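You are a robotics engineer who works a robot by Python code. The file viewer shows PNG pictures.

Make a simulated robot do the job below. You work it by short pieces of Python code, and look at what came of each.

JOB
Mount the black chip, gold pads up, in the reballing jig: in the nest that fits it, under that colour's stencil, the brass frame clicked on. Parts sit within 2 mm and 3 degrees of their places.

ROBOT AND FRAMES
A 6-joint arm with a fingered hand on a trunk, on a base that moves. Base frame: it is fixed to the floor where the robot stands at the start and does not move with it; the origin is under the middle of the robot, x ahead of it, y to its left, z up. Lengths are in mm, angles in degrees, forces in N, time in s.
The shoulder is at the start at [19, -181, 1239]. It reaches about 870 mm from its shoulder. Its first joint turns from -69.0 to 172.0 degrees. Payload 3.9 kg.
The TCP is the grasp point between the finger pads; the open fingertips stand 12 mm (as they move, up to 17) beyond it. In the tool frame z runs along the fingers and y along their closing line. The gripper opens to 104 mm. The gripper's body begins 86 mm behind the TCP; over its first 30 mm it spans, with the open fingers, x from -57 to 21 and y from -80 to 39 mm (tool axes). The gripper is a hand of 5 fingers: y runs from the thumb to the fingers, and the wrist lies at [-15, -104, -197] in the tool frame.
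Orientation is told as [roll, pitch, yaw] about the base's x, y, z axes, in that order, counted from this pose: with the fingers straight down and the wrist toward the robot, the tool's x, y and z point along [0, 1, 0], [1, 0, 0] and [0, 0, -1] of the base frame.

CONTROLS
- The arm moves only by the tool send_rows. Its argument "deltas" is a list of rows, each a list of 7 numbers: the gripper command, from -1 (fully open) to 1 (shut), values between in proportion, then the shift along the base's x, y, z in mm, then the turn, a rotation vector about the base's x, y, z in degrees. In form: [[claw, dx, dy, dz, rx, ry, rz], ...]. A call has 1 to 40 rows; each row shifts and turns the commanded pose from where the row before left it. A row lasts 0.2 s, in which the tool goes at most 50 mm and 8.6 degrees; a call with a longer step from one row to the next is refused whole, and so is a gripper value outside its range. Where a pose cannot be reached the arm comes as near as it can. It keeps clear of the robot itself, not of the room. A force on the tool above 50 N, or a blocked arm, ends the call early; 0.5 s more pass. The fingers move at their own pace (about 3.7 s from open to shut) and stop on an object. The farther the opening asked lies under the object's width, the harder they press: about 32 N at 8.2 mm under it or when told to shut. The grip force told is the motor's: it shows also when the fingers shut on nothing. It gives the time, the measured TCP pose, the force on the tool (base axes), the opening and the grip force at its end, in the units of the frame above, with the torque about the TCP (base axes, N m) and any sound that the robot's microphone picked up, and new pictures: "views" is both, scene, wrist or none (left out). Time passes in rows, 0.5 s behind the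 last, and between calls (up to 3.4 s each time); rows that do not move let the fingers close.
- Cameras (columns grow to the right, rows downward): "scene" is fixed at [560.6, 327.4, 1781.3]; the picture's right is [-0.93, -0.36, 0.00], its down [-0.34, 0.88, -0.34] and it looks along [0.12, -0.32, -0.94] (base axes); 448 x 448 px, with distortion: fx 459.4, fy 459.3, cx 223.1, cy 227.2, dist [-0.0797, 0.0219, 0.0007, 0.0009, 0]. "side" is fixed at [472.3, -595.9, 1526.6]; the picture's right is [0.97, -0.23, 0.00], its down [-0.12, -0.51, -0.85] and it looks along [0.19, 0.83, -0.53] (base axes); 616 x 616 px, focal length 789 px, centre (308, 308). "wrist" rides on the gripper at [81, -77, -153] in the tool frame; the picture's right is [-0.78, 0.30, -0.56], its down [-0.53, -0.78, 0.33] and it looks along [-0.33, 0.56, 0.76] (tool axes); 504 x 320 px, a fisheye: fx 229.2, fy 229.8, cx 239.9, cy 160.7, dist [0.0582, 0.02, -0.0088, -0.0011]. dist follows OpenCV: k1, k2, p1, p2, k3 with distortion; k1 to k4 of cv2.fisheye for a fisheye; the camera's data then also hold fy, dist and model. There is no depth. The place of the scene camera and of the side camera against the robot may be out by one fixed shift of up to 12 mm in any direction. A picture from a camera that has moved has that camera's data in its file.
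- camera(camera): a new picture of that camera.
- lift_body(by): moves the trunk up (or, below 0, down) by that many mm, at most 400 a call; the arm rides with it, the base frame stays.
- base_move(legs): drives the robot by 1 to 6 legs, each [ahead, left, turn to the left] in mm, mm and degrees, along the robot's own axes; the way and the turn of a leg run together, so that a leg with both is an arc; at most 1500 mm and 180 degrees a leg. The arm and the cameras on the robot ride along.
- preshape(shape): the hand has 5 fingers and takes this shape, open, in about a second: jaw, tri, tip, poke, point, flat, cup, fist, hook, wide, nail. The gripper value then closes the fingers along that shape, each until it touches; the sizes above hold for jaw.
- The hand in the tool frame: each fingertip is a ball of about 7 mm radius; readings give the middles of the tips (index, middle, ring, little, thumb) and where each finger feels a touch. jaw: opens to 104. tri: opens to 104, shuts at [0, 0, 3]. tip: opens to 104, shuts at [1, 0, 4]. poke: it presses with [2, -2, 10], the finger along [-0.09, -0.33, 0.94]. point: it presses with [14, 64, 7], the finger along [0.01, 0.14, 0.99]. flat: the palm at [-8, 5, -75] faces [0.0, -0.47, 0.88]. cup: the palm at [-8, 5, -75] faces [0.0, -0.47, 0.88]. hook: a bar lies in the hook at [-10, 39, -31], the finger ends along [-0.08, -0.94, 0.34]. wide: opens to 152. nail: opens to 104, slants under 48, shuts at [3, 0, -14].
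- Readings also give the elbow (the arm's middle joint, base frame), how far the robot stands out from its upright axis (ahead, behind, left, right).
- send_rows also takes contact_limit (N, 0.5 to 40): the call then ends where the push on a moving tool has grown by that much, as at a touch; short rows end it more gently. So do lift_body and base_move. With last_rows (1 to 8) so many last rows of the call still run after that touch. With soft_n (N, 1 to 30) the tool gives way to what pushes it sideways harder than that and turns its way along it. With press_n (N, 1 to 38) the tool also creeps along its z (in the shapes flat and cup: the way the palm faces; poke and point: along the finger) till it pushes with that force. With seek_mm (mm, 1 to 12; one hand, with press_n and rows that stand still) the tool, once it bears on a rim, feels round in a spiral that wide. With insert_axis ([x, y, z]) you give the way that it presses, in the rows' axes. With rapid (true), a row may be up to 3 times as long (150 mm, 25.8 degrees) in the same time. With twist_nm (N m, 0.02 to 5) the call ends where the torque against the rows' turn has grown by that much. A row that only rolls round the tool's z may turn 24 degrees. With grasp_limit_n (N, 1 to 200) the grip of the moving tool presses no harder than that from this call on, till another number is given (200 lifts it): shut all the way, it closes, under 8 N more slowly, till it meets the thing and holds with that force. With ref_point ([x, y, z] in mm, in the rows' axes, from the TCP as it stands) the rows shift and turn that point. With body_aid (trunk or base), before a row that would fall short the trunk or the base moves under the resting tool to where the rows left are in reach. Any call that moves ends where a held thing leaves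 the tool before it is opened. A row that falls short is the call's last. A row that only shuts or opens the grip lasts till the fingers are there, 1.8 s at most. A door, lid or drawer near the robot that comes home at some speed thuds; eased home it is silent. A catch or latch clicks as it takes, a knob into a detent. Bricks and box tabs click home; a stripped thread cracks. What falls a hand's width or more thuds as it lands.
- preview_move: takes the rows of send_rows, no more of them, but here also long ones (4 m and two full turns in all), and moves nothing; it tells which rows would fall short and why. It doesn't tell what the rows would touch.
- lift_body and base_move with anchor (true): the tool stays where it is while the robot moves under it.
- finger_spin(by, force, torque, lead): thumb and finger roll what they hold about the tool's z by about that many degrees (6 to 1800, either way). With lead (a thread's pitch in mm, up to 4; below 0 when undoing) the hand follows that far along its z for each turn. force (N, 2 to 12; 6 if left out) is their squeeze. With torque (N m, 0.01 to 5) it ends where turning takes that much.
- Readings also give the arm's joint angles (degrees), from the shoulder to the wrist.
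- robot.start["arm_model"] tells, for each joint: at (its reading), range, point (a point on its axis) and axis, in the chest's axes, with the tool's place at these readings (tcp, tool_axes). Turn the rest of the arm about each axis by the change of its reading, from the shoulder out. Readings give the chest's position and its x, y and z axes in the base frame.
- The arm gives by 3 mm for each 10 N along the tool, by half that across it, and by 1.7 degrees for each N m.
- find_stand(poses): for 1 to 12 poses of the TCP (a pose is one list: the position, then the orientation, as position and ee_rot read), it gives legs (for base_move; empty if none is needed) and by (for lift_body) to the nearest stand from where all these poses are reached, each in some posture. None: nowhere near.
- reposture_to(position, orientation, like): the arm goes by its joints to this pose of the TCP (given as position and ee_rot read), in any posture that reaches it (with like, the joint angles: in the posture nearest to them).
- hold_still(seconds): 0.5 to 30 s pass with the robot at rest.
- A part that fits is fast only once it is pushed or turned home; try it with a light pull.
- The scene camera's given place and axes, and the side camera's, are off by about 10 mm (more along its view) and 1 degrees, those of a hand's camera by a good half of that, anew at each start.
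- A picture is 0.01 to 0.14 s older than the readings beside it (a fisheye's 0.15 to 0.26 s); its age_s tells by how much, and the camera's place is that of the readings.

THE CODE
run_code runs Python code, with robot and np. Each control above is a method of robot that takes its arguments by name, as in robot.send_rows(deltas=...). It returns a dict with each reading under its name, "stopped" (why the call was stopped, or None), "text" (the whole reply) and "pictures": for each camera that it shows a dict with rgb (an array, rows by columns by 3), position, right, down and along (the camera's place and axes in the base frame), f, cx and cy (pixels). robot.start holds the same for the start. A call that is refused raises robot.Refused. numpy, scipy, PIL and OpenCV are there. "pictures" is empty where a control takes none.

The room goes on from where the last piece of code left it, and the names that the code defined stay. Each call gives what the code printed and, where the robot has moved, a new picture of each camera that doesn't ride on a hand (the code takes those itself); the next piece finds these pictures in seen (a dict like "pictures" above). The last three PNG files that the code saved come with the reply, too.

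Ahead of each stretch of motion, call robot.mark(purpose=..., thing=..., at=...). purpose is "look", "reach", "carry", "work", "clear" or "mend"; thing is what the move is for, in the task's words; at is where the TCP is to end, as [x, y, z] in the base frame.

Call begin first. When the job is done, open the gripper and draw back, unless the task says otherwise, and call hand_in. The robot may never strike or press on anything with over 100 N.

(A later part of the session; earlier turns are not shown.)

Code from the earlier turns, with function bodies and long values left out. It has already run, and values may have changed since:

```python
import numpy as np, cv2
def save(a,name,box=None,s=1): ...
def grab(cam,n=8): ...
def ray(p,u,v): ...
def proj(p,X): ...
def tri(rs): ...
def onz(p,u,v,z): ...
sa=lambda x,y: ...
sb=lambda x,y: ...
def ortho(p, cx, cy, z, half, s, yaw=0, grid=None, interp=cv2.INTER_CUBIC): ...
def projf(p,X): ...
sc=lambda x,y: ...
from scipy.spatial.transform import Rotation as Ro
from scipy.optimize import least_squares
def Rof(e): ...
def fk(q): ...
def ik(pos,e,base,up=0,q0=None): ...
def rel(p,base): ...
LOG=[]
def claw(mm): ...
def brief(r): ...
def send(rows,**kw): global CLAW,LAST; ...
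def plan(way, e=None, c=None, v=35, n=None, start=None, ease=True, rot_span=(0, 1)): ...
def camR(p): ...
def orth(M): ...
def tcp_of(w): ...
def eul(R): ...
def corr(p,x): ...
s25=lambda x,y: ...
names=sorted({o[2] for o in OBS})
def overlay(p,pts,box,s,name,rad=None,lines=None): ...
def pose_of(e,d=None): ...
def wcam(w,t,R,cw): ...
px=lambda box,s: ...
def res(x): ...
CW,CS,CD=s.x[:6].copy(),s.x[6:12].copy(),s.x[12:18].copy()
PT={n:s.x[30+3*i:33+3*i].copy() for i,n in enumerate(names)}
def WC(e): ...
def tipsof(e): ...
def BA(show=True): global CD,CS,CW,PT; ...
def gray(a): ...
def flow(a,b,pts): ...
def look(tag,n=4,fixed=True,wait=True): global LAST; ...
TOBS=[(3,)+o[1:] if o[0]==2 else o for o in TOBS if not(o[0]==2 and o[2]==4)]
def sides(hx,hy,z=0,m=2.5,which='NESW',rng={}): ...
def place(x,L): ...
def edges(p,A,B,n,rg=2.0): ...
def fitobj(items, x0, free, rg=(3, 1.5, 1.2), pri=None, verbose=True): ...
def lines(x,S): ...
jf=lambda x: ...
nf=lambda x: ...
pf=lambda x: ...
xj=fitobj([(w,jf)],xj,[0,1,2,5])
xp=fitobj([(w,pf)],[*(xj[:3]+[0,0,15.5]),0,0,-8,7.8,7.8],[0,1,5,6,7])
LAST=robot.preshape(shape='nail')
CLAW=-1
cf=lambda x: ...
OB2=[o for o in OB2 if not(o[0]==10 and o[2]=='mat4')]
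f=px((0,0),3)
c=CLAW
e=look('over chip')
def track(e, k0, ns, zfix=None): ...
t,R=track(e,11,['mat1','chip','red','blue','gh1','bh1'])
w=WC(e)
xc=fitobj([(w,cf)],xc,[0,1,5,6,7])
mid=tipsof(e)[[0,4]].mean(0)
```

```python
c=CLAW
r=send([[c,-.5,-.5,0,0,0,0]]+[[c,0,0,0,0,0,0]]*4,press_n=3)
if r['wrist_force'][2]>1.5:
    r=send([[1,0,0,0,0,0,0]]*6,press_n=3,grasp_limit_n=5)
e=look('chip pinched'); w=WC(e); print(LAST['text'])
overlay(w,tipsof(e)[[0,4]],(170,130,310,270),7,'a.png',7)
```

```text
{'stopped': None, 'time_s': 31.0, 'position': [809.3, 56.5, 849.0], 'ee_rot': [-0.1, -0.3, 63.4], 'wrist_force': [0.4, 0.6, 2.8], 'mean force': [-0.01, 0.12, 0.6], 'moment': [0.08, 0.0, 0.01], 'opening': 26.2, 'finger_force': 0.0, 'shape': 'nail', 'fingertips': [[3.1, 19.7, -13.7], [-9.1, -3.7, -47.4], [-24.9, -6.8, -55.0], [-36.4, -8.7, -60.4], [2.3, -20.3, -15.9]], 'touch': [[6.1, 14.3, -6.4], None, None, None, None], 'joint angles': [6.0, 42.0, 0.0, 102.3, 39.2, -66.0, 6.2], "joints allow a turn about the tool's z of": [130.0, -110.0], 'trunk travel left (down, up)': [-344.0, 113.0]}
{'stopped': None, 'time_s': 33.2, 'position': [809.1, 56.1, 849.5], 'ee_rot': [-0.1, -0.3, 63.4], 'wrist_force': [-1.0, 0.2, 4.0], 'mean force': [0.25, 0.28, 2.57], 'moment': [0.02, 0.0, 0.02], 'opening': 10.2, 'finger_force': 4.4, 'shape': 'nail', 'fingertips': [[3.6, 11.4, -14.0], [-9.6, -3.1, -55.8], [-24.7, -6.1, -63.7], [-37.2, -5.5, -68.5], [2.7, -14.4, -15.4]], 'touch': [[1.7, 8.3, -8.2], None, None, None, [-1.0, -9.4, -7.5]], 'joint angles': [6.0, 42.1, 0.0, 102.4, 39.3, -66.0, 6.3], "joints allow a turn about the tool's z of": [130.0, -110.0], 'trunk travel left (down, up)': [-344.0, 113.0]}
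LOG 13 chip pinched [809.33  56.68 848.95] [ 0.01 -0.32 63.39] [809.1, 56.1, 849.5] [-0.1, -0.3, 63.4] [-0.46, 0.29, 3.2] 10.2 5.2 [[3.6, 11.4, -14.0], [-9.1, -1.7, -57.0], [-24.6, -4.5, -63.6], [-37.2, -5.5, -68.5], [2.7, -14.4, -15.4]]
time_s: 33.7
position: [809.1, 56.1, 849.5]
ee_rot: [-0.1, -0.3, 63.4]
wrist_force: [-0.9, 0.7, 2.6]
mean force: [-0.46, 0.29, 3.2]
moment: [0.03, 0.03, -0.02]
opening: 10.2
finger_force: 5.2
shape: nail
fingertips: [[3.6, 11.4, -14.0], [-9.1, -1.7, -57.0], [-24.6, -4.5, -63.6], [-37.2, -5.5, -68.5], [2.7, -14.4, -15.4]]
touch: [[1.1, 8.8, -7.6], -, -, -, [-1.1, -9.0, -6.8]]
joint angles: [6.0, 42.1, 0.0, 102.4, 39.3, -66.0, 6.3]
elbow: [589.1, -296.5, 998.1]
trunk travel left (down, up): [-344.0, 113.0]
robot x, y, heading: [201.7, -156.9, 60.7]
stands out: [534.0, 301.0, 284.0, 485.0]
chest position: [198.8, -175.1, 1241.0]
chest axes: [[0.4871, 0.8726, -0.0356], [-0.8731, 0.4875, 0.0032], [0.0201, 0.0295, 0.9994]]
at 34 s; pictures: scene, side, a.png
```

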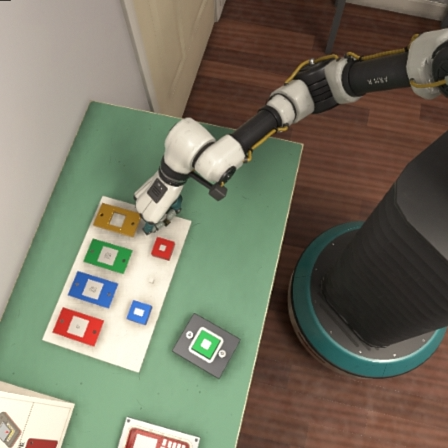

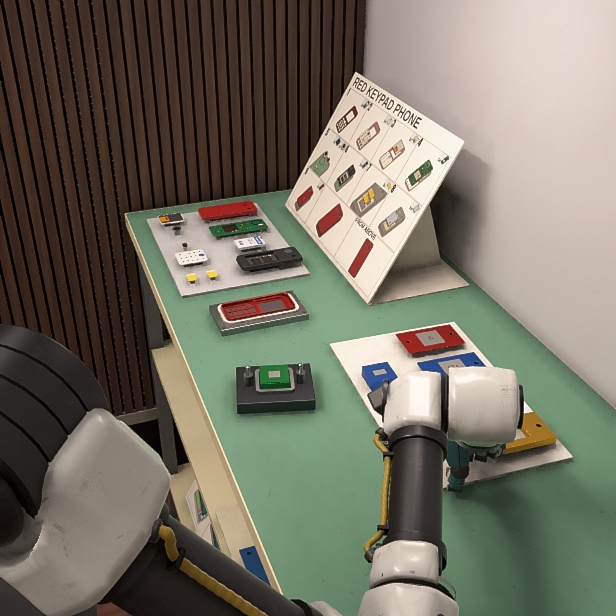

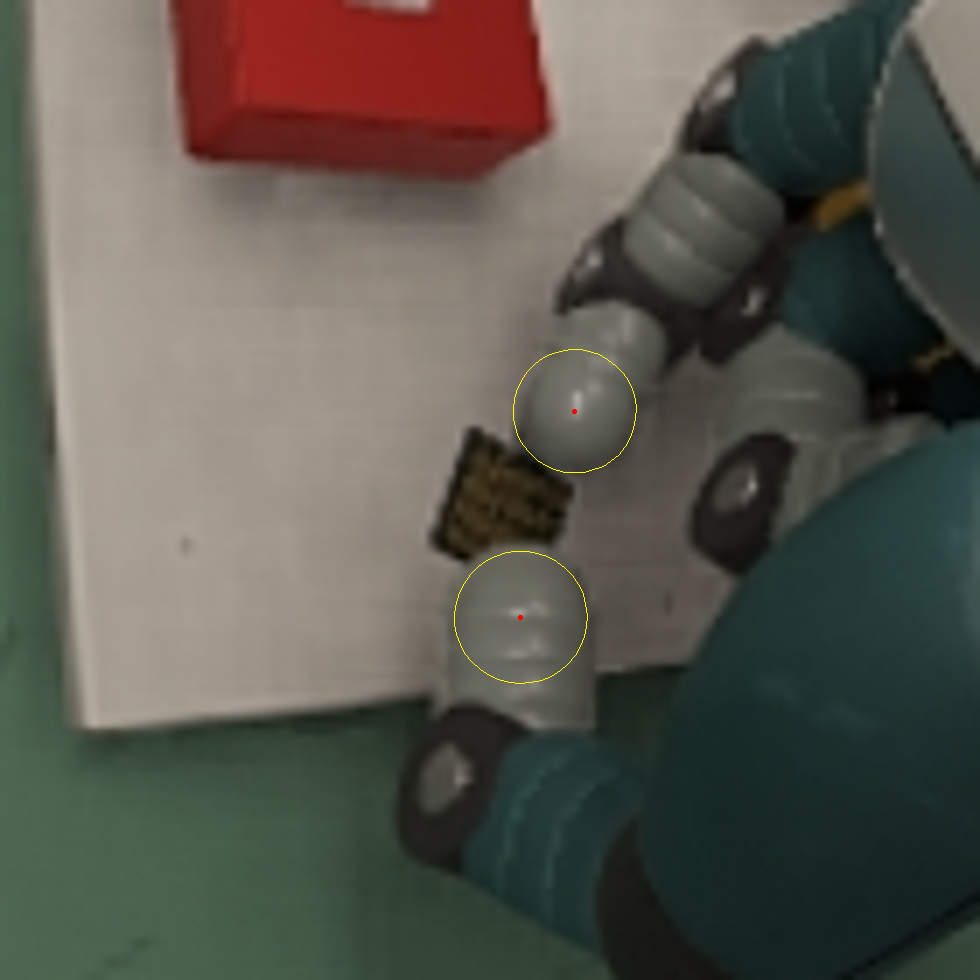

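```python
t,R=track(e,11,['mat1','red','blue','gh1','bh1']); w=WC(e)
cf2=lambda x:sides(x[6],x[7],m=1.2,rng={'S':[(-6.5,-4)],'E':[(1.5,6.5)],'N':[(-6.5,-2)]})
xc=fitobj([(w,cf2)],[*xc[:6],7.75,7.75],[0,1,5]); CH0=R.T@(xc[:3]-t); print('chip in tool',CH0,xc[5]+90-eul(R)[2])
robot.mark(purpose='carry',thing='black chip',at=[629,267,878])
send([[1,0,0,8,0,0,0]]*5)
e=look('chip lifted'); w=WC(e); print(LAST.get('touch'))
t,R=pose_of(e); x=[*(t+R@CH0),0,0,xc[5],7.75,7.75]
overlay(w,tipsof(e)[[0,4]],(200,160,280,240),12,'a.png',7,lines(np.array(x),sides(7.75,7.75,0,0)))
```

```text
track 4 [0.19 0.23 0.08 0.03 0.01 0.06] [ 0.1 -0.  -0.3 -0.   0.  -0.1  0.   0.1] [809.52  56.91 849.02] [ 0.03 -0.34 63.45]
fit [806.66  58.33 854.17   0.     0.   -25.89   7.75   7.75] rms 0.12 [0.1, -0.15, -0.15, 0.01]
chip in tool [ 3.19  0.02 -5.15] 0.6583971675784284
{'stopped': None, 'time_s': 35.1, 'position': [809.5, 56.1, 887.9], 'ee_rot': [-0.1, -0.2, 63.4], 'wrist_force': [-0.2, 0.7, 0.1], 'moment': [0.02, -0.01, 0.03], 'opening': 10.2, 'finger_force': 5.3, 'shape': 'nail', 'fingertips': [[3.6, 11.4, -14.0], [-9.1, -1.7, -57.0], [-24.6, -4.5, -63.6], [-37.2, -5.5, -68.5], [2.7, -14.4, -15.4]], 'touch': [[-1.0, 6.3, -7.2], None, None, None, [-0.9, -8.4, -7.1]], 'joint angles': [6.9, 46.5, 0.0, 106.7, 42.1, -69.5, 10.2], "joints allow a turn about the tool's z of": [110.0, -90.0], 'trunk travel left (down, up)': [-344.0, 113.0]}
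LOG 14 chip lifted [808.99  56.11 887.35] [-0.04 -0.14 63.42] [809.4, 56.1, 887.6] [-0.1, -0.2, 63.4] [0.1, -0.04, -0.16] 10.2 4.8 [[3.6, 11.4, -14.0], [-9.1, -1.7, -57.0], [-24.6, -4.5, -63.6], [-37.2, -5.5, -68.5], [2.7, -14.4, -15.4]]
[[-1.5, 5.6, -8.4], None, None, None, [-1.1, -9.9, -6.7]]
at 36 s; pictures: scene, side, a.png
```

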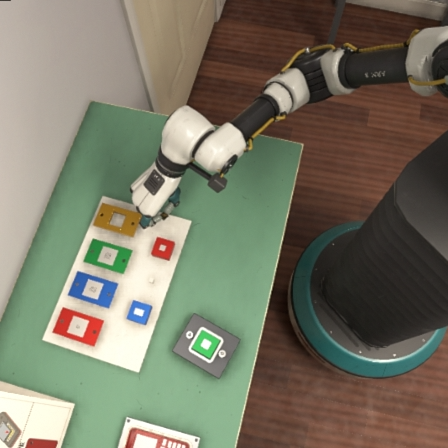

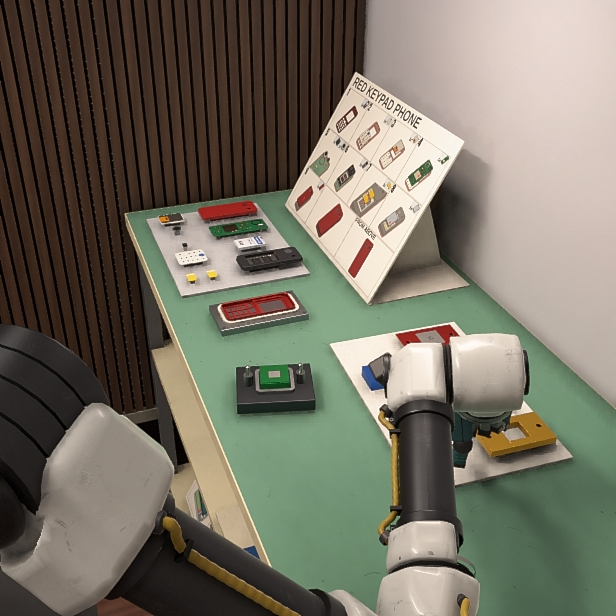

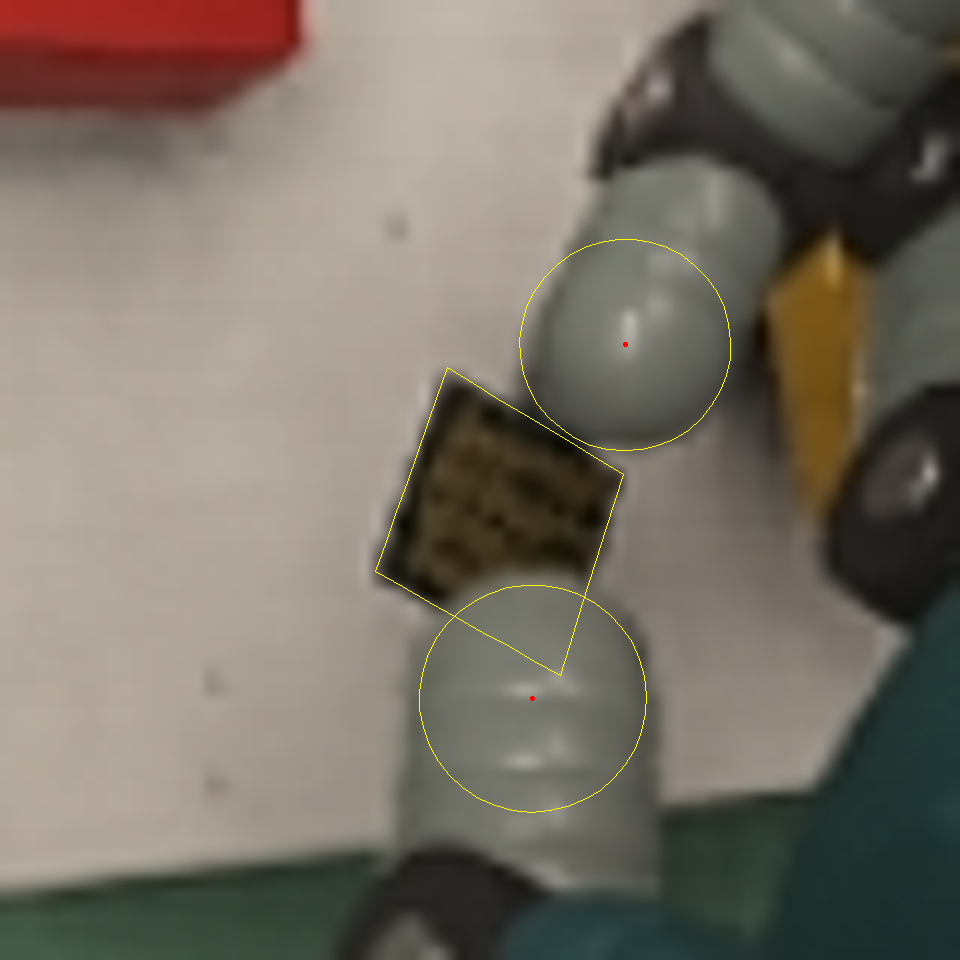

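```python
p=LAST['position']
send(plan([[790,80,925],[629.8,266.6,930],[629.8,266.6,886]],[0,0,81.0],v=40,rot_span=(.05,.8)))
e=look('chip over pocket'); w=WC(e); print(LAST.get('touch'))
def chipmeas(e,pk=True):
    global xj,xc,xp
    w=WC(e); t,R=pose_of(e)
    xj=fitobj([(w,jf)],xj,[0,1,2,5])
    xc=fitobj([(w,cf2)],[*(t+R@CH0),0,0,eul(R)[2]-90+.66,7.75,7.75],[0,1,5],rg=(1.2,1))
    print('chip in tool',R.T@(xc[:3]-t),' chip-jig',xc[:6]-xj[:6],' nominal',t+R@CH0-xj[:3],eul(R)[2]-90+.66-xj[5])
    overlay(w,[],(150,120,310,280),7,'a.png',lines=lines(xj,jf(xj))+lines(xc,cf2(xc)))
    save(e['d']['rgb'],'b.png',(230,340,320,420),11)
chipmeas(e)
```

```text
{'stopped': None, 'time_s': 38.7, 'position': [630.5, 264.7, 886.9], 'ee_rot': [0.2, 0.4, 80.9], 'wrist_force': [-0.9, 0.0, -0.7], 'moment': [0.0, 0.01, 0.01], 'opening': 10.2, 'finger_force': 5.1, 'shape': 'nail', 'fingertips': [[3.6, 11.4, -14.0], [-9.1, -1.7, -57.0], [-24.6, -4.5, -63.6], [-37.2, -5.5, -68.5], [2.7, -14.4, -15.4]], 'touch': [[-0.8, 6.3, -8.1], None, None, None, [-1.2, -9.8, -7.1]], 'joint angles': [30.3, -4.7, 0.0, 93.7, 7.3, -87.1, -17.2], "joints allow a turn about the tool's z of": [20.0, -100.0], 'trunk travel left (down, up)': [-344.0, 113.0]}
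LOG 15 chip over pocket [630.14 265.87 887.7 ] [ 0.26  0.4  80.92] [630.7, 265.1, 887.3] [0.2, 0.4, 80.9] [0.15, -0.32, -0.16] 10.2 5.1 [[3.6, 11.4, -14.0], [-9.1, -1.7, -57.0], [-24.6, -4.5, -63.6], [-37.2, -5.5, -68.5], [2.7, -14.4, -15.4]]
[[-1.5, 6.4, -7.5], None, None, None, [-0.7, -8.6, -6.6]]
fit [626.36 267.04 868.49   0.     0.    -8.19  52.23  42.27] rms 0.09 [0.01, 0.16, None, -0.0, 0.0]
fit [626.82 266.22 892.86   0.     0.    -7.45   7.75   7.75] rms 0.31 [0.04, -0.5, -0.02, 0.02]
chip in tool [ 3.35 -0.22 -5.14]  chip-jig [ 0.46 -0.83 24.37  0.    0.    0.75]  nominal [ 0.65 -0.62 24.37] -0.22386188502883897
at 39 s; pictures: scene, side, a.png, b.png
```

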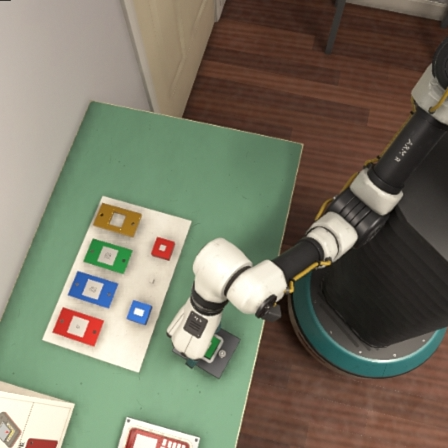

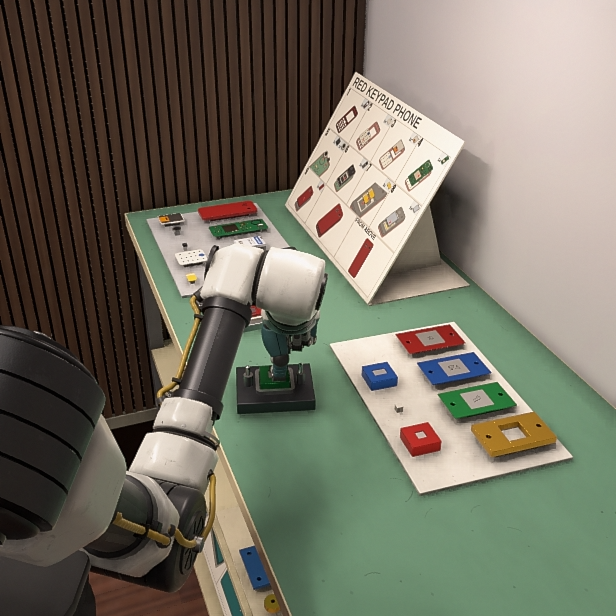

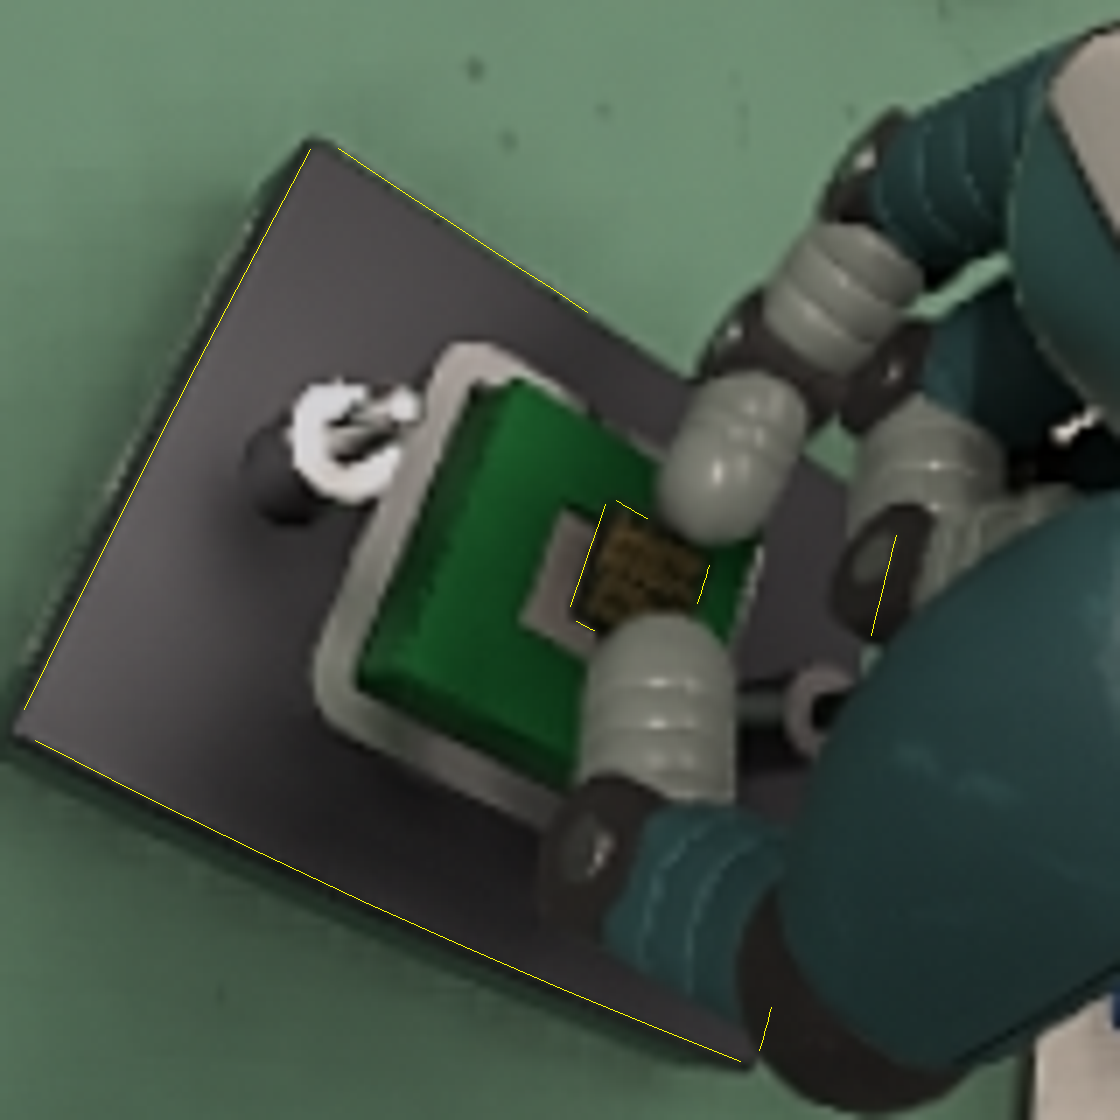

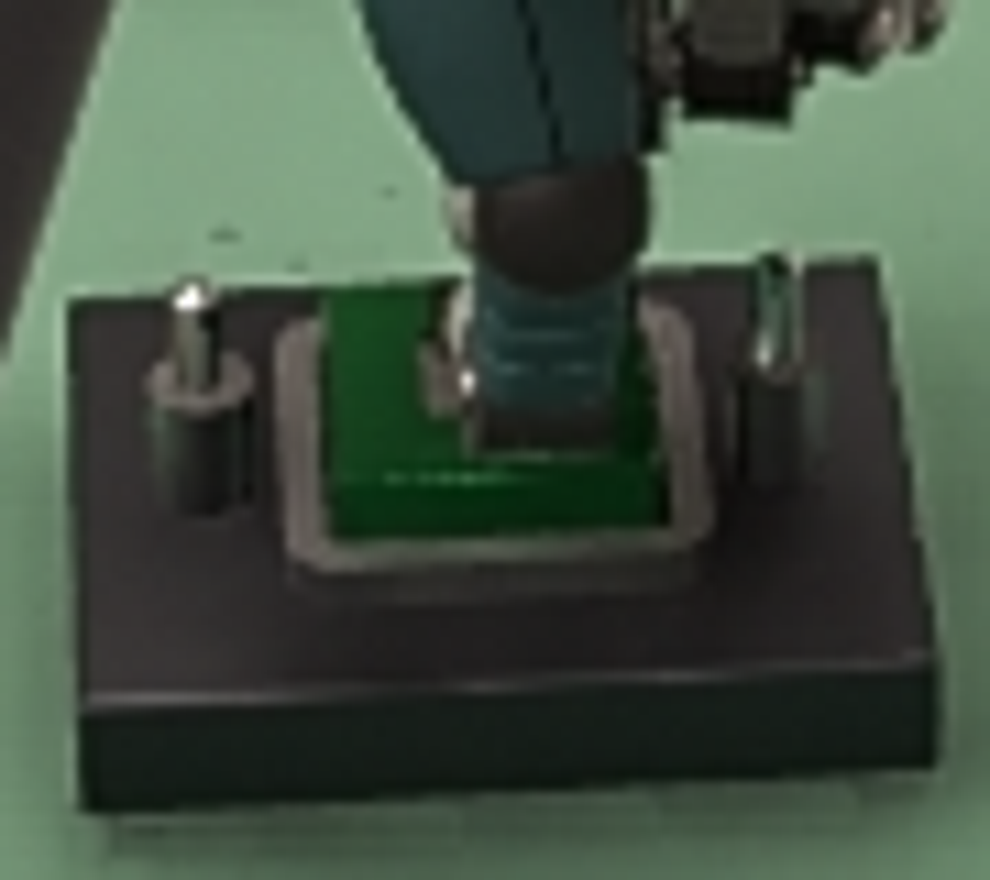

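```python
jall=lambda x:sides(x[6],x[7])
jf10=lambda x:sides(x[6],x[7],rng={'S':[(-49,35)],'E':[(15,39),(-25,-2)]})
jf3=lambda x:sides(x[6],x[7],which='NWS',rng={'N':[(-49,8)],'S':[(-49,45)]})
def local(xa,xb): return Ro.from_euler('xyz',xa[3:6],degrees=True).inv().apply(xb[:3]-xa[:3]),xb[5]-xa[5]
V={}
for nm,p,fn in [('w10',WC(LOG[10]),jf10),('w9',WC(LOG[9]),jf),('s',corr(LOG[12]['s'],CS),jall),('d',corr(LOG[12]['d'],CD),jall)]:
    a=fitobj([(p,fn)],[626.4,267,867.7,0,0,-8.2,52.2,42.2],[0,1,5,6,7] if nm in'sd' else [0,1,2,5],verbose=True)
    b=fitobj([(p,pf)],[*(a[:3]+[0,0,15]),0,0,-8.2,7.7,7.7],[0,1,5,6,7],verbose=False)
    n_=fitobj([(p,lambda x:sides(19.8,19.8,which='NE' if nm[0]=='w' else 'NEW'))],[*(a[:3]+[0,0,15.5]),0,0,-8.2],[0,1,5],verbose=False)
    d=a[:3]-p['position']; print(nm,'pocket',*local(a,b),b[6:],'nest',*local(a,n_),'slope',Ro.from_euler('z',8.2,degrees=True).apply(d/-d[2]))
e=LOG[15]; w=WC(e); t,R=pose_of(e)
a=fitobj([(w,jf3)],[626.4,267,867.7,0,0,-8.2,52.2,42.2],[0,1,2,5])
b=fitobj([(w,lambda x:sides(7.7,7.7,which='WS',m=1.5,rng={'S':[(-6.2,-.5)]}))],[*(a[:3]+[0,0,15]),0,0,-8.2],[0,1])
print(local(a,b),t+R@CH0-b[:3])
```

```text
fit [626.75 267.49 867.73   0.     0.    -7.97  52.2   42.2 ] rms 0.11 [0.01, 0.13, -0.04, -0.01, 0.02]
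w10 pocket [-0.51 -0.68 15.  ] -0.6920324137405736 [7.87 7.74] nest [ 1.92 -0.72 15.5 ] 0.14153403952783883 slope [ 0.34  0.36 -1.  ]
fit [626.58 266.88 866.78   0.     0.    -8.26  52.2   42.2 ] rms 0.13 [0.02, 0.14, 0.09, -0.01, -0.01]
w9 pocket [-0.34 -0.58 15.  ] 0.13749722058758174 [7.67 7.72] nest [ 0.16  1.5  15.5 ] 3.430543785046649 slope [ 0.46  0.43 -1.  ]
fit [625.92 265.87 867.7    0.     0.    -8.07  51.56  42.6 ] rms 0.18 [0.0, 0.02, -0.0, -0.01]
s pocket [ 0.31  0.72 15.  ] 0.12783181794309062 [8.24 8.18] nest [-1.88  3.02 15.5 ] -0.09604779450105916 slope [ 0.08 -0.06 -1.  ]
fit [626.1  266.19 867.7    0.     0.    -7.88  52.77  42.67] rms 0.16 [0.0, -0.0, -0.0, 0.04]
d pocket [-0.09  0.8  15.  ] -0.6260440656167567 [7.82 7.29] nest [-0.86  1.51 15.5 ] -1.859025474422575 slope [ 0.05  1.32 -1.  ]
fit [626.28 266.94 868.74   0.     0.    -8.21  52.2   42.2 ] rms 0.09 [0.0, 0.01, 0.01]
fit [625.88 266.48 883.74   0.     0.    -8.2 ] rms 0.11 [0.02, 0.02]
(array([-0.33, -0.51, 15.  ]), np.float64(0.008783431056745172)) [ 1.14 -0.05  9.12]
at 39 s; pictures: none, as the robot has not moved
```

```python
CH1=np.array([3.19+.55,0.02-.52,-6.2])
def chipmeas(e):
    w=WC(e); t,R=pose_of(e)
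    a=fitobj([(w,jf3)],[626.4,267,867.7,0,0,-8.2,52.2,42.2],[0,1,2,5])
    pk=place(a,[-.33,-.52,15])[0]; ch=t+R@CH1; cy=eul(R)[2]-90+.66
    x=fitobj([(w,cf2)],[*ch,0,0,cy,7.7,7.7],[0,1,5],rg=(1,),verbose=False)
    print('chip-pocket',ch-pk,'yaw',cy-a[5],'seen-nominal',x[:2]-ch[:2],x[5]-cy)
    d=ch-w['position']; print('if touching:',(ch+d/d[2]*(pk[2]+1.2-ch[2])-pk))
    xq=np.r_[pk,0,0,a[5]]; w2=dict(w); w2['rgb']=255*(w['rgb']/255)**.6
    overlay(w2,[],(215,175,265,225),20,'a.png',lines=lines(xq,sides(7.7,7.7,0,0))+lines(np.r_[ch,0,0,cy],sides(7.7,7.7,0,0,'NE')))
    save(w2['rgb'],'b.png',(190,150,290,250),10)
send([[1,-.6,.5,-3,0,0,0],[1,0,0,-2.5,0,0,0],[1,0,0,-1.5,0,0,0]],contact_limit=2.5)
e=look('chip low'); chipmeas(e)
```

```text
{'stopped': None, 'time_s': 40.1, 'position': [631.1, 266.8, 879.6], 'ee_rot': [0.3, 0.4, 80.8], 'wrist_force': [-0.2, -0.4, 0.9], 'moment': [0.01, -0.03, 0.02], 'opening': 10.2, 'finger_force': 5.3, 'shape': 'nail', 'fingertips': [[3.6, 11.4, -14.0], [-9.1, -1.7, -57.0], [-24.6, -4.5, -63.6], [-37.2, -5.5, -68.5], [2.7, -14.4, -15.4]], 'touch': [[0.3, 6.8, -8.0], None, None, None, [-1.4, -8.4, -6.9]], 'joint angles': [29.9, -4.8, 0.0, 92.7, 7.2, -85.7, -17.4], "joints allow a turn about the tool's z of": [20.0, -90.0], 'trunk travel left (down, up)': [-344.0, 113.0]}
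LOG 16 chip low [630.51 267.12 878.98] [ 0.24  0.36 80.87] [631.2, 266.8, 879.7] [0.2, 0.4, 80.8] [-0.13, 0.36, -0.07] 10.2 5.1 [[3.6, 11.4, -14.0], [-9.1, -1.7, -57.0], [-24.6, -4.5, -63.6], [-37.2, -5.5, -68.5], [2.7, -14.4, -15.4]]
fit [627.1  266.97 867.66   0.     0.    -8.3   52.2   42.2 ] rms 0.11 [-0.01, 0.03, 0.02]
chip-pocket [0.07 0.75 2.55] yaw -0.1702469466820702 seen-nominal [ 0.01 -0.08] 2.128906447170377
if touching: [0.87 1.28 1.2 ]
at 41 s; pictures: scene, side, a.png, b.png
```

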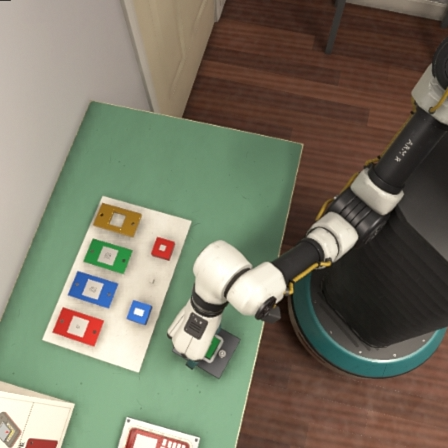

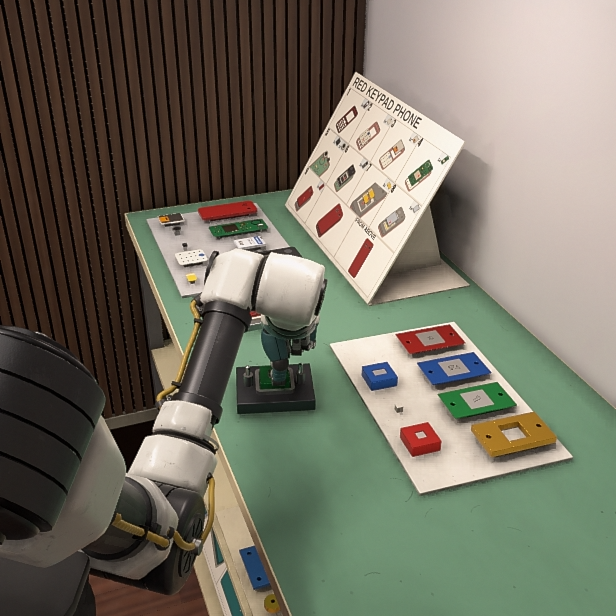

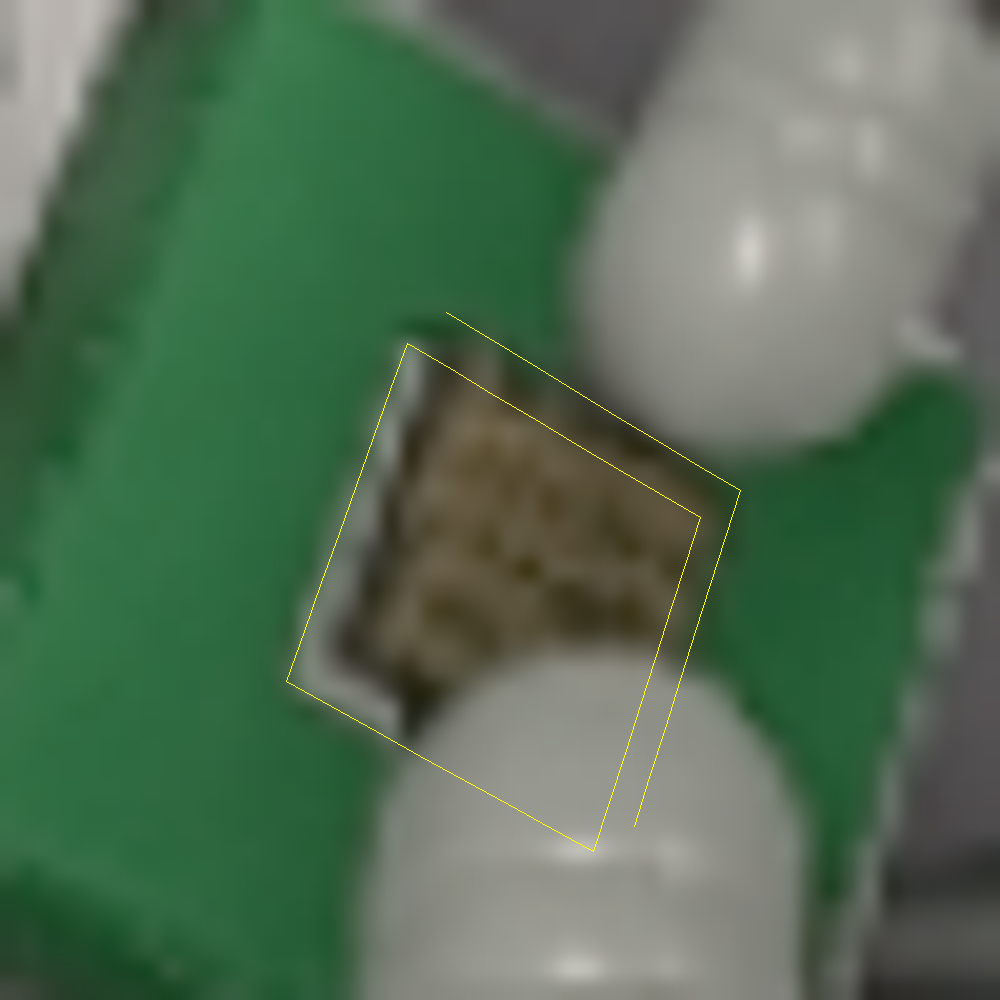

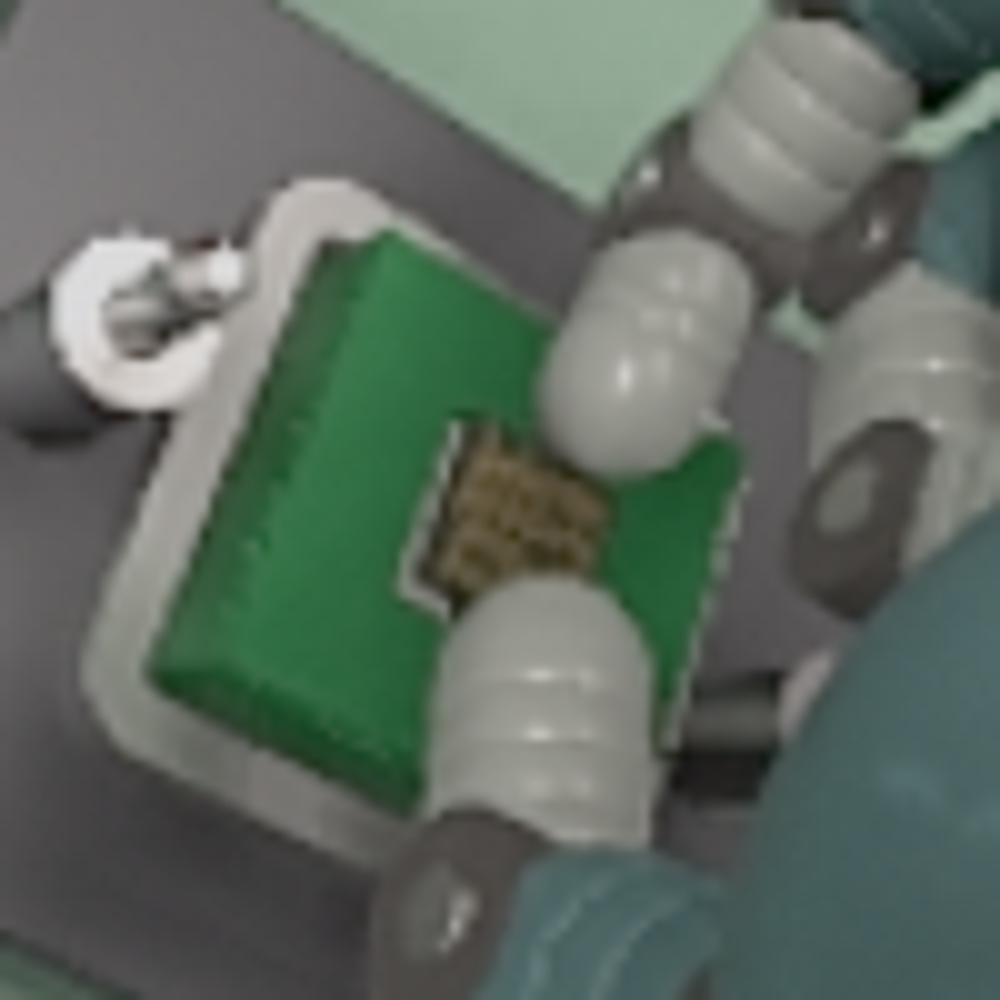

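```python
send([[1,-.1,-.7,0,0,0,0]]+[[1,0,0,0,0,0,0]]*4,press_n=2)
e=look('chip touch'); chipmeas(e); print(LAST.get('touch'))
```

```text
{'stopped': None, 'time_s': 41.9, 'position': [630.7, 266.5, 879.4], 'ee_rot': [0.2, 0.4, 80.8], 'wrist_force': [-0.8, -0.1, 1.5], 'mean force': [0.14, 0.3, 2.6], 'moment': [-0.03, 0.0, 0.0], 'opening': 10.4, 'finger_force': 4.9, 'shape': 'nail', 'fingertips': [[3.6, 11.4, -14.0], [-9.1, -1.7, -57.0], [-24.6, -4.5, -63.6], [-37.2, -5.5, -68.5], [2.7, -14.4, -15.4]], 'touch': [[2.1, 7.9, -8.6], None, None, None, [-1.5, -8.8, -6.8]], 'joint angles': [29.8, -4.8, 0.0, 92.7, 7.2, -85.6, -17.4], "joints allow a turn about the tool's z of": [20.0, -100.0], 'trunk travel left (down, up)': [-344.0, 113.0]}
LOG 17 chip touch [630.2  266.83 878.65] [ 0.25  0.34 80.87] [630.9, 266.5, 879.4] [0.2, 0.4, 80.8] [0.16, 0.28, 2.32] 10.4 5.0 [[3.6, 11.4, -14.0], [-9.1, -1.7, -57.0], [-24.6, -4.5, -63.6], [-37.2, -5.5, -68.5], [2.7, -14.4, -15.4]]
fit [627.1  266.94 867.57   0.     0.    -8.29  52.2   42.2 ] rms 0.11 [0.0, 0.01, 0.02]
chip-pocket [-0.24  0.49  2.3 ] yaw -0.18132869973002208 seen-nominal [0.14 0.05] 2.2473804404476274
if touching: [0.42 0.93 1.2 ]
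[[0.0, 7.8, -8.1], None, None, None, [-0.8, -8.9, -6.9]]
at 43 s; pictures: scene, side, a.png, b.png
```

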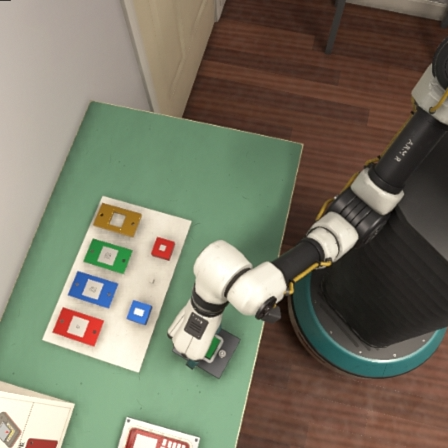

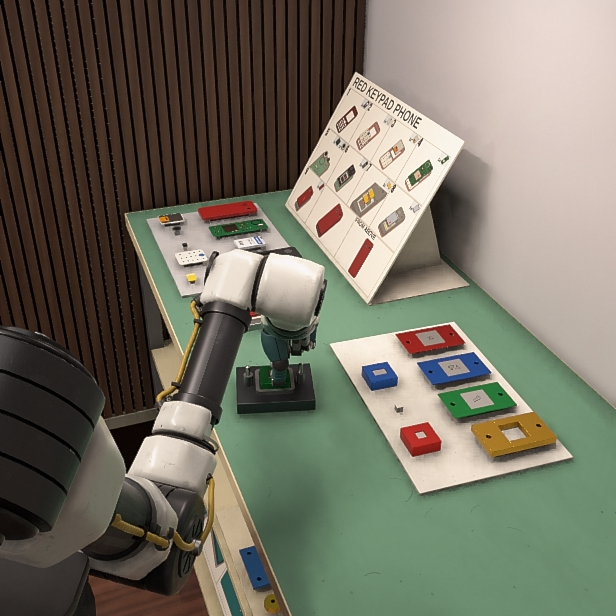

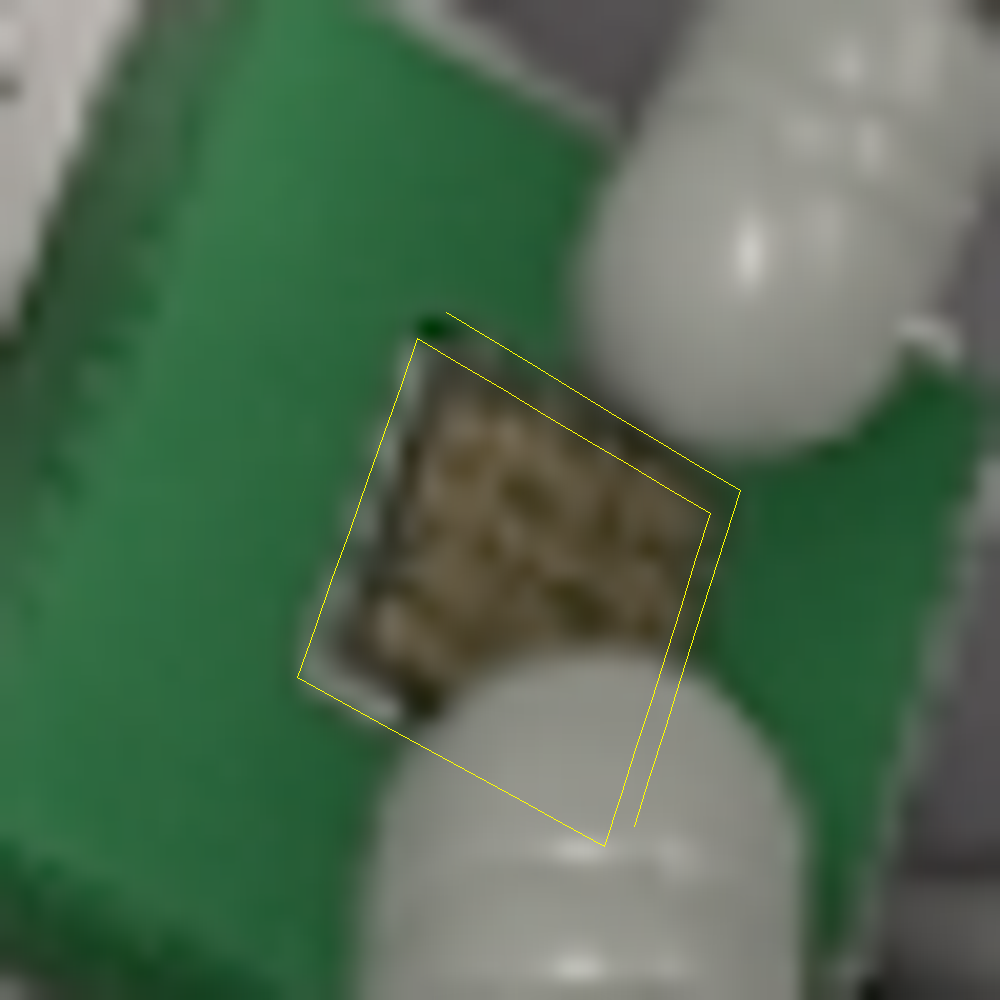

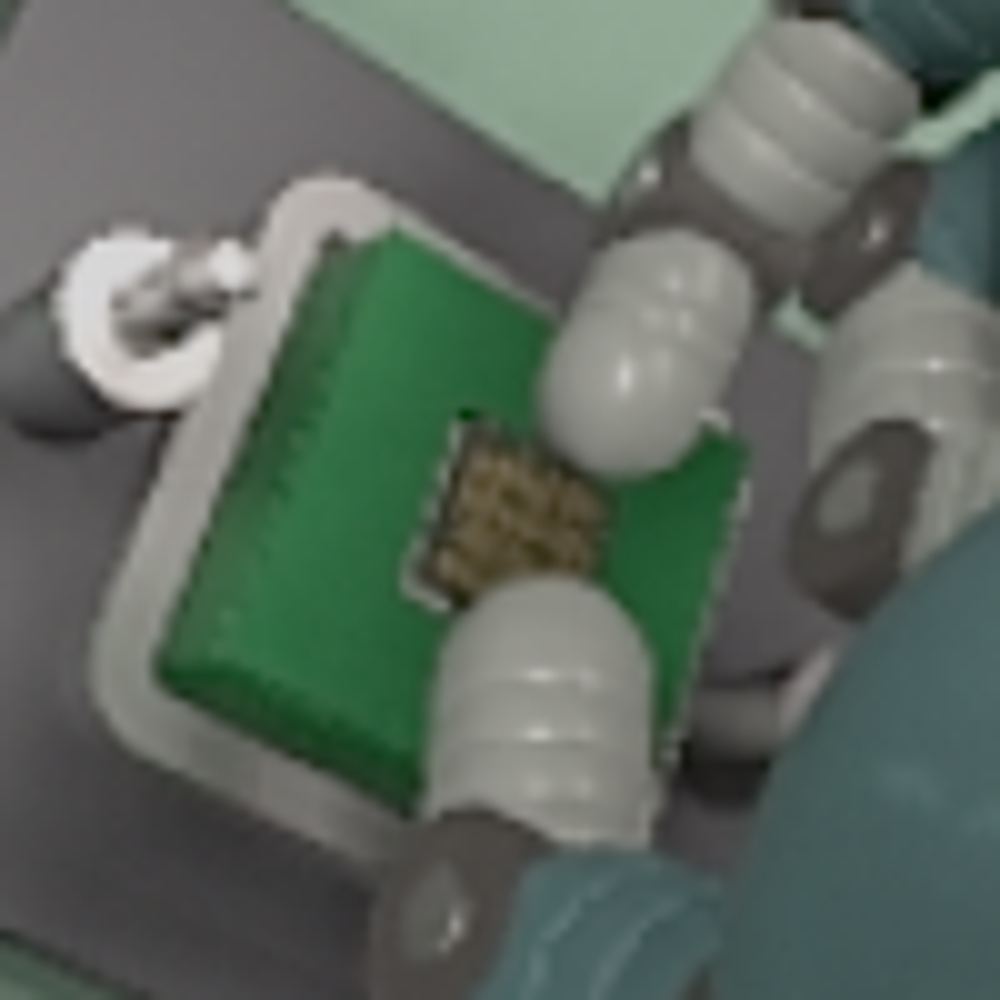

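```python
send([[1,-.2,-.7,.5,0,0,0],[1,0,0,0,0,0,0]])
e=look('chip touch 2'); chipmeas(e); print(LAST.get('touch'))
```

```text
{'stopped': None, 'time_s': 43.1, 'position': [630.3, 266.8, 878.9], 'ee_rot': [0.2, 0.4, 80.9], 'wrist_force': [0.2, -0.7, 0.3], 'moment': [0.0, 0.02, -0.01], 'opening': 10.4, 'finger_force': 4.8, 'shape': 'nail', 'fingertips': [[3.6, 11.4, -14.0], [-9.1, -1.7, -57.0], [-24.6, -4.5, -63.6], [-37.2, -5.5, -68.5], [2.7, -14.4, -15.4]], 'touch': [[-0.8, 7.7, -7.9], None, None, None, [-0.5, -9.0, -6.7]], 'joint angles': [29.8, -4.9, 0.0, 92.9, 7.1, -85.9, -17.4], "joints allow a turn about the tool's z of": [20.0, -90.0], 'trunk travel left (down, up)': [-344.0, 113.0]}
LOG 18 chip touch 2 [629.35 266.6  879.11] [ 0.29  0.36 80.9 ] [630.1, 266.8, 879.0] [0.2, 0.4, 80.9] [0.09, -0.05, 0.03] 10.4 5.3 [[3.6, 11.4, -14.0], [-9.1, -1.7, -57.0], [-24.6, -4.5, -63.6], [-37.2, -5.5, -68.5], [2.7, -14.4, -15.4]]
fit [626.76 267.25 867.9    0.     0.    -8.25  52.2   42.2 ] rms 0.11 [0.01, -0.0, 0.02]
chip-pocket [-0.75 -0.05  2.43] yaw -0.1873325227282603 seen-nominal [-0.34  0.32] 1.9050170219309548
if touching: [-0.02  0.43  1.2 ]
[[0.5, 6.0, -8.5], None, None, None, [-0.6, -8.6, -6.9]]
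at 44 s; pictures: scene, side, a.png, b.png
```

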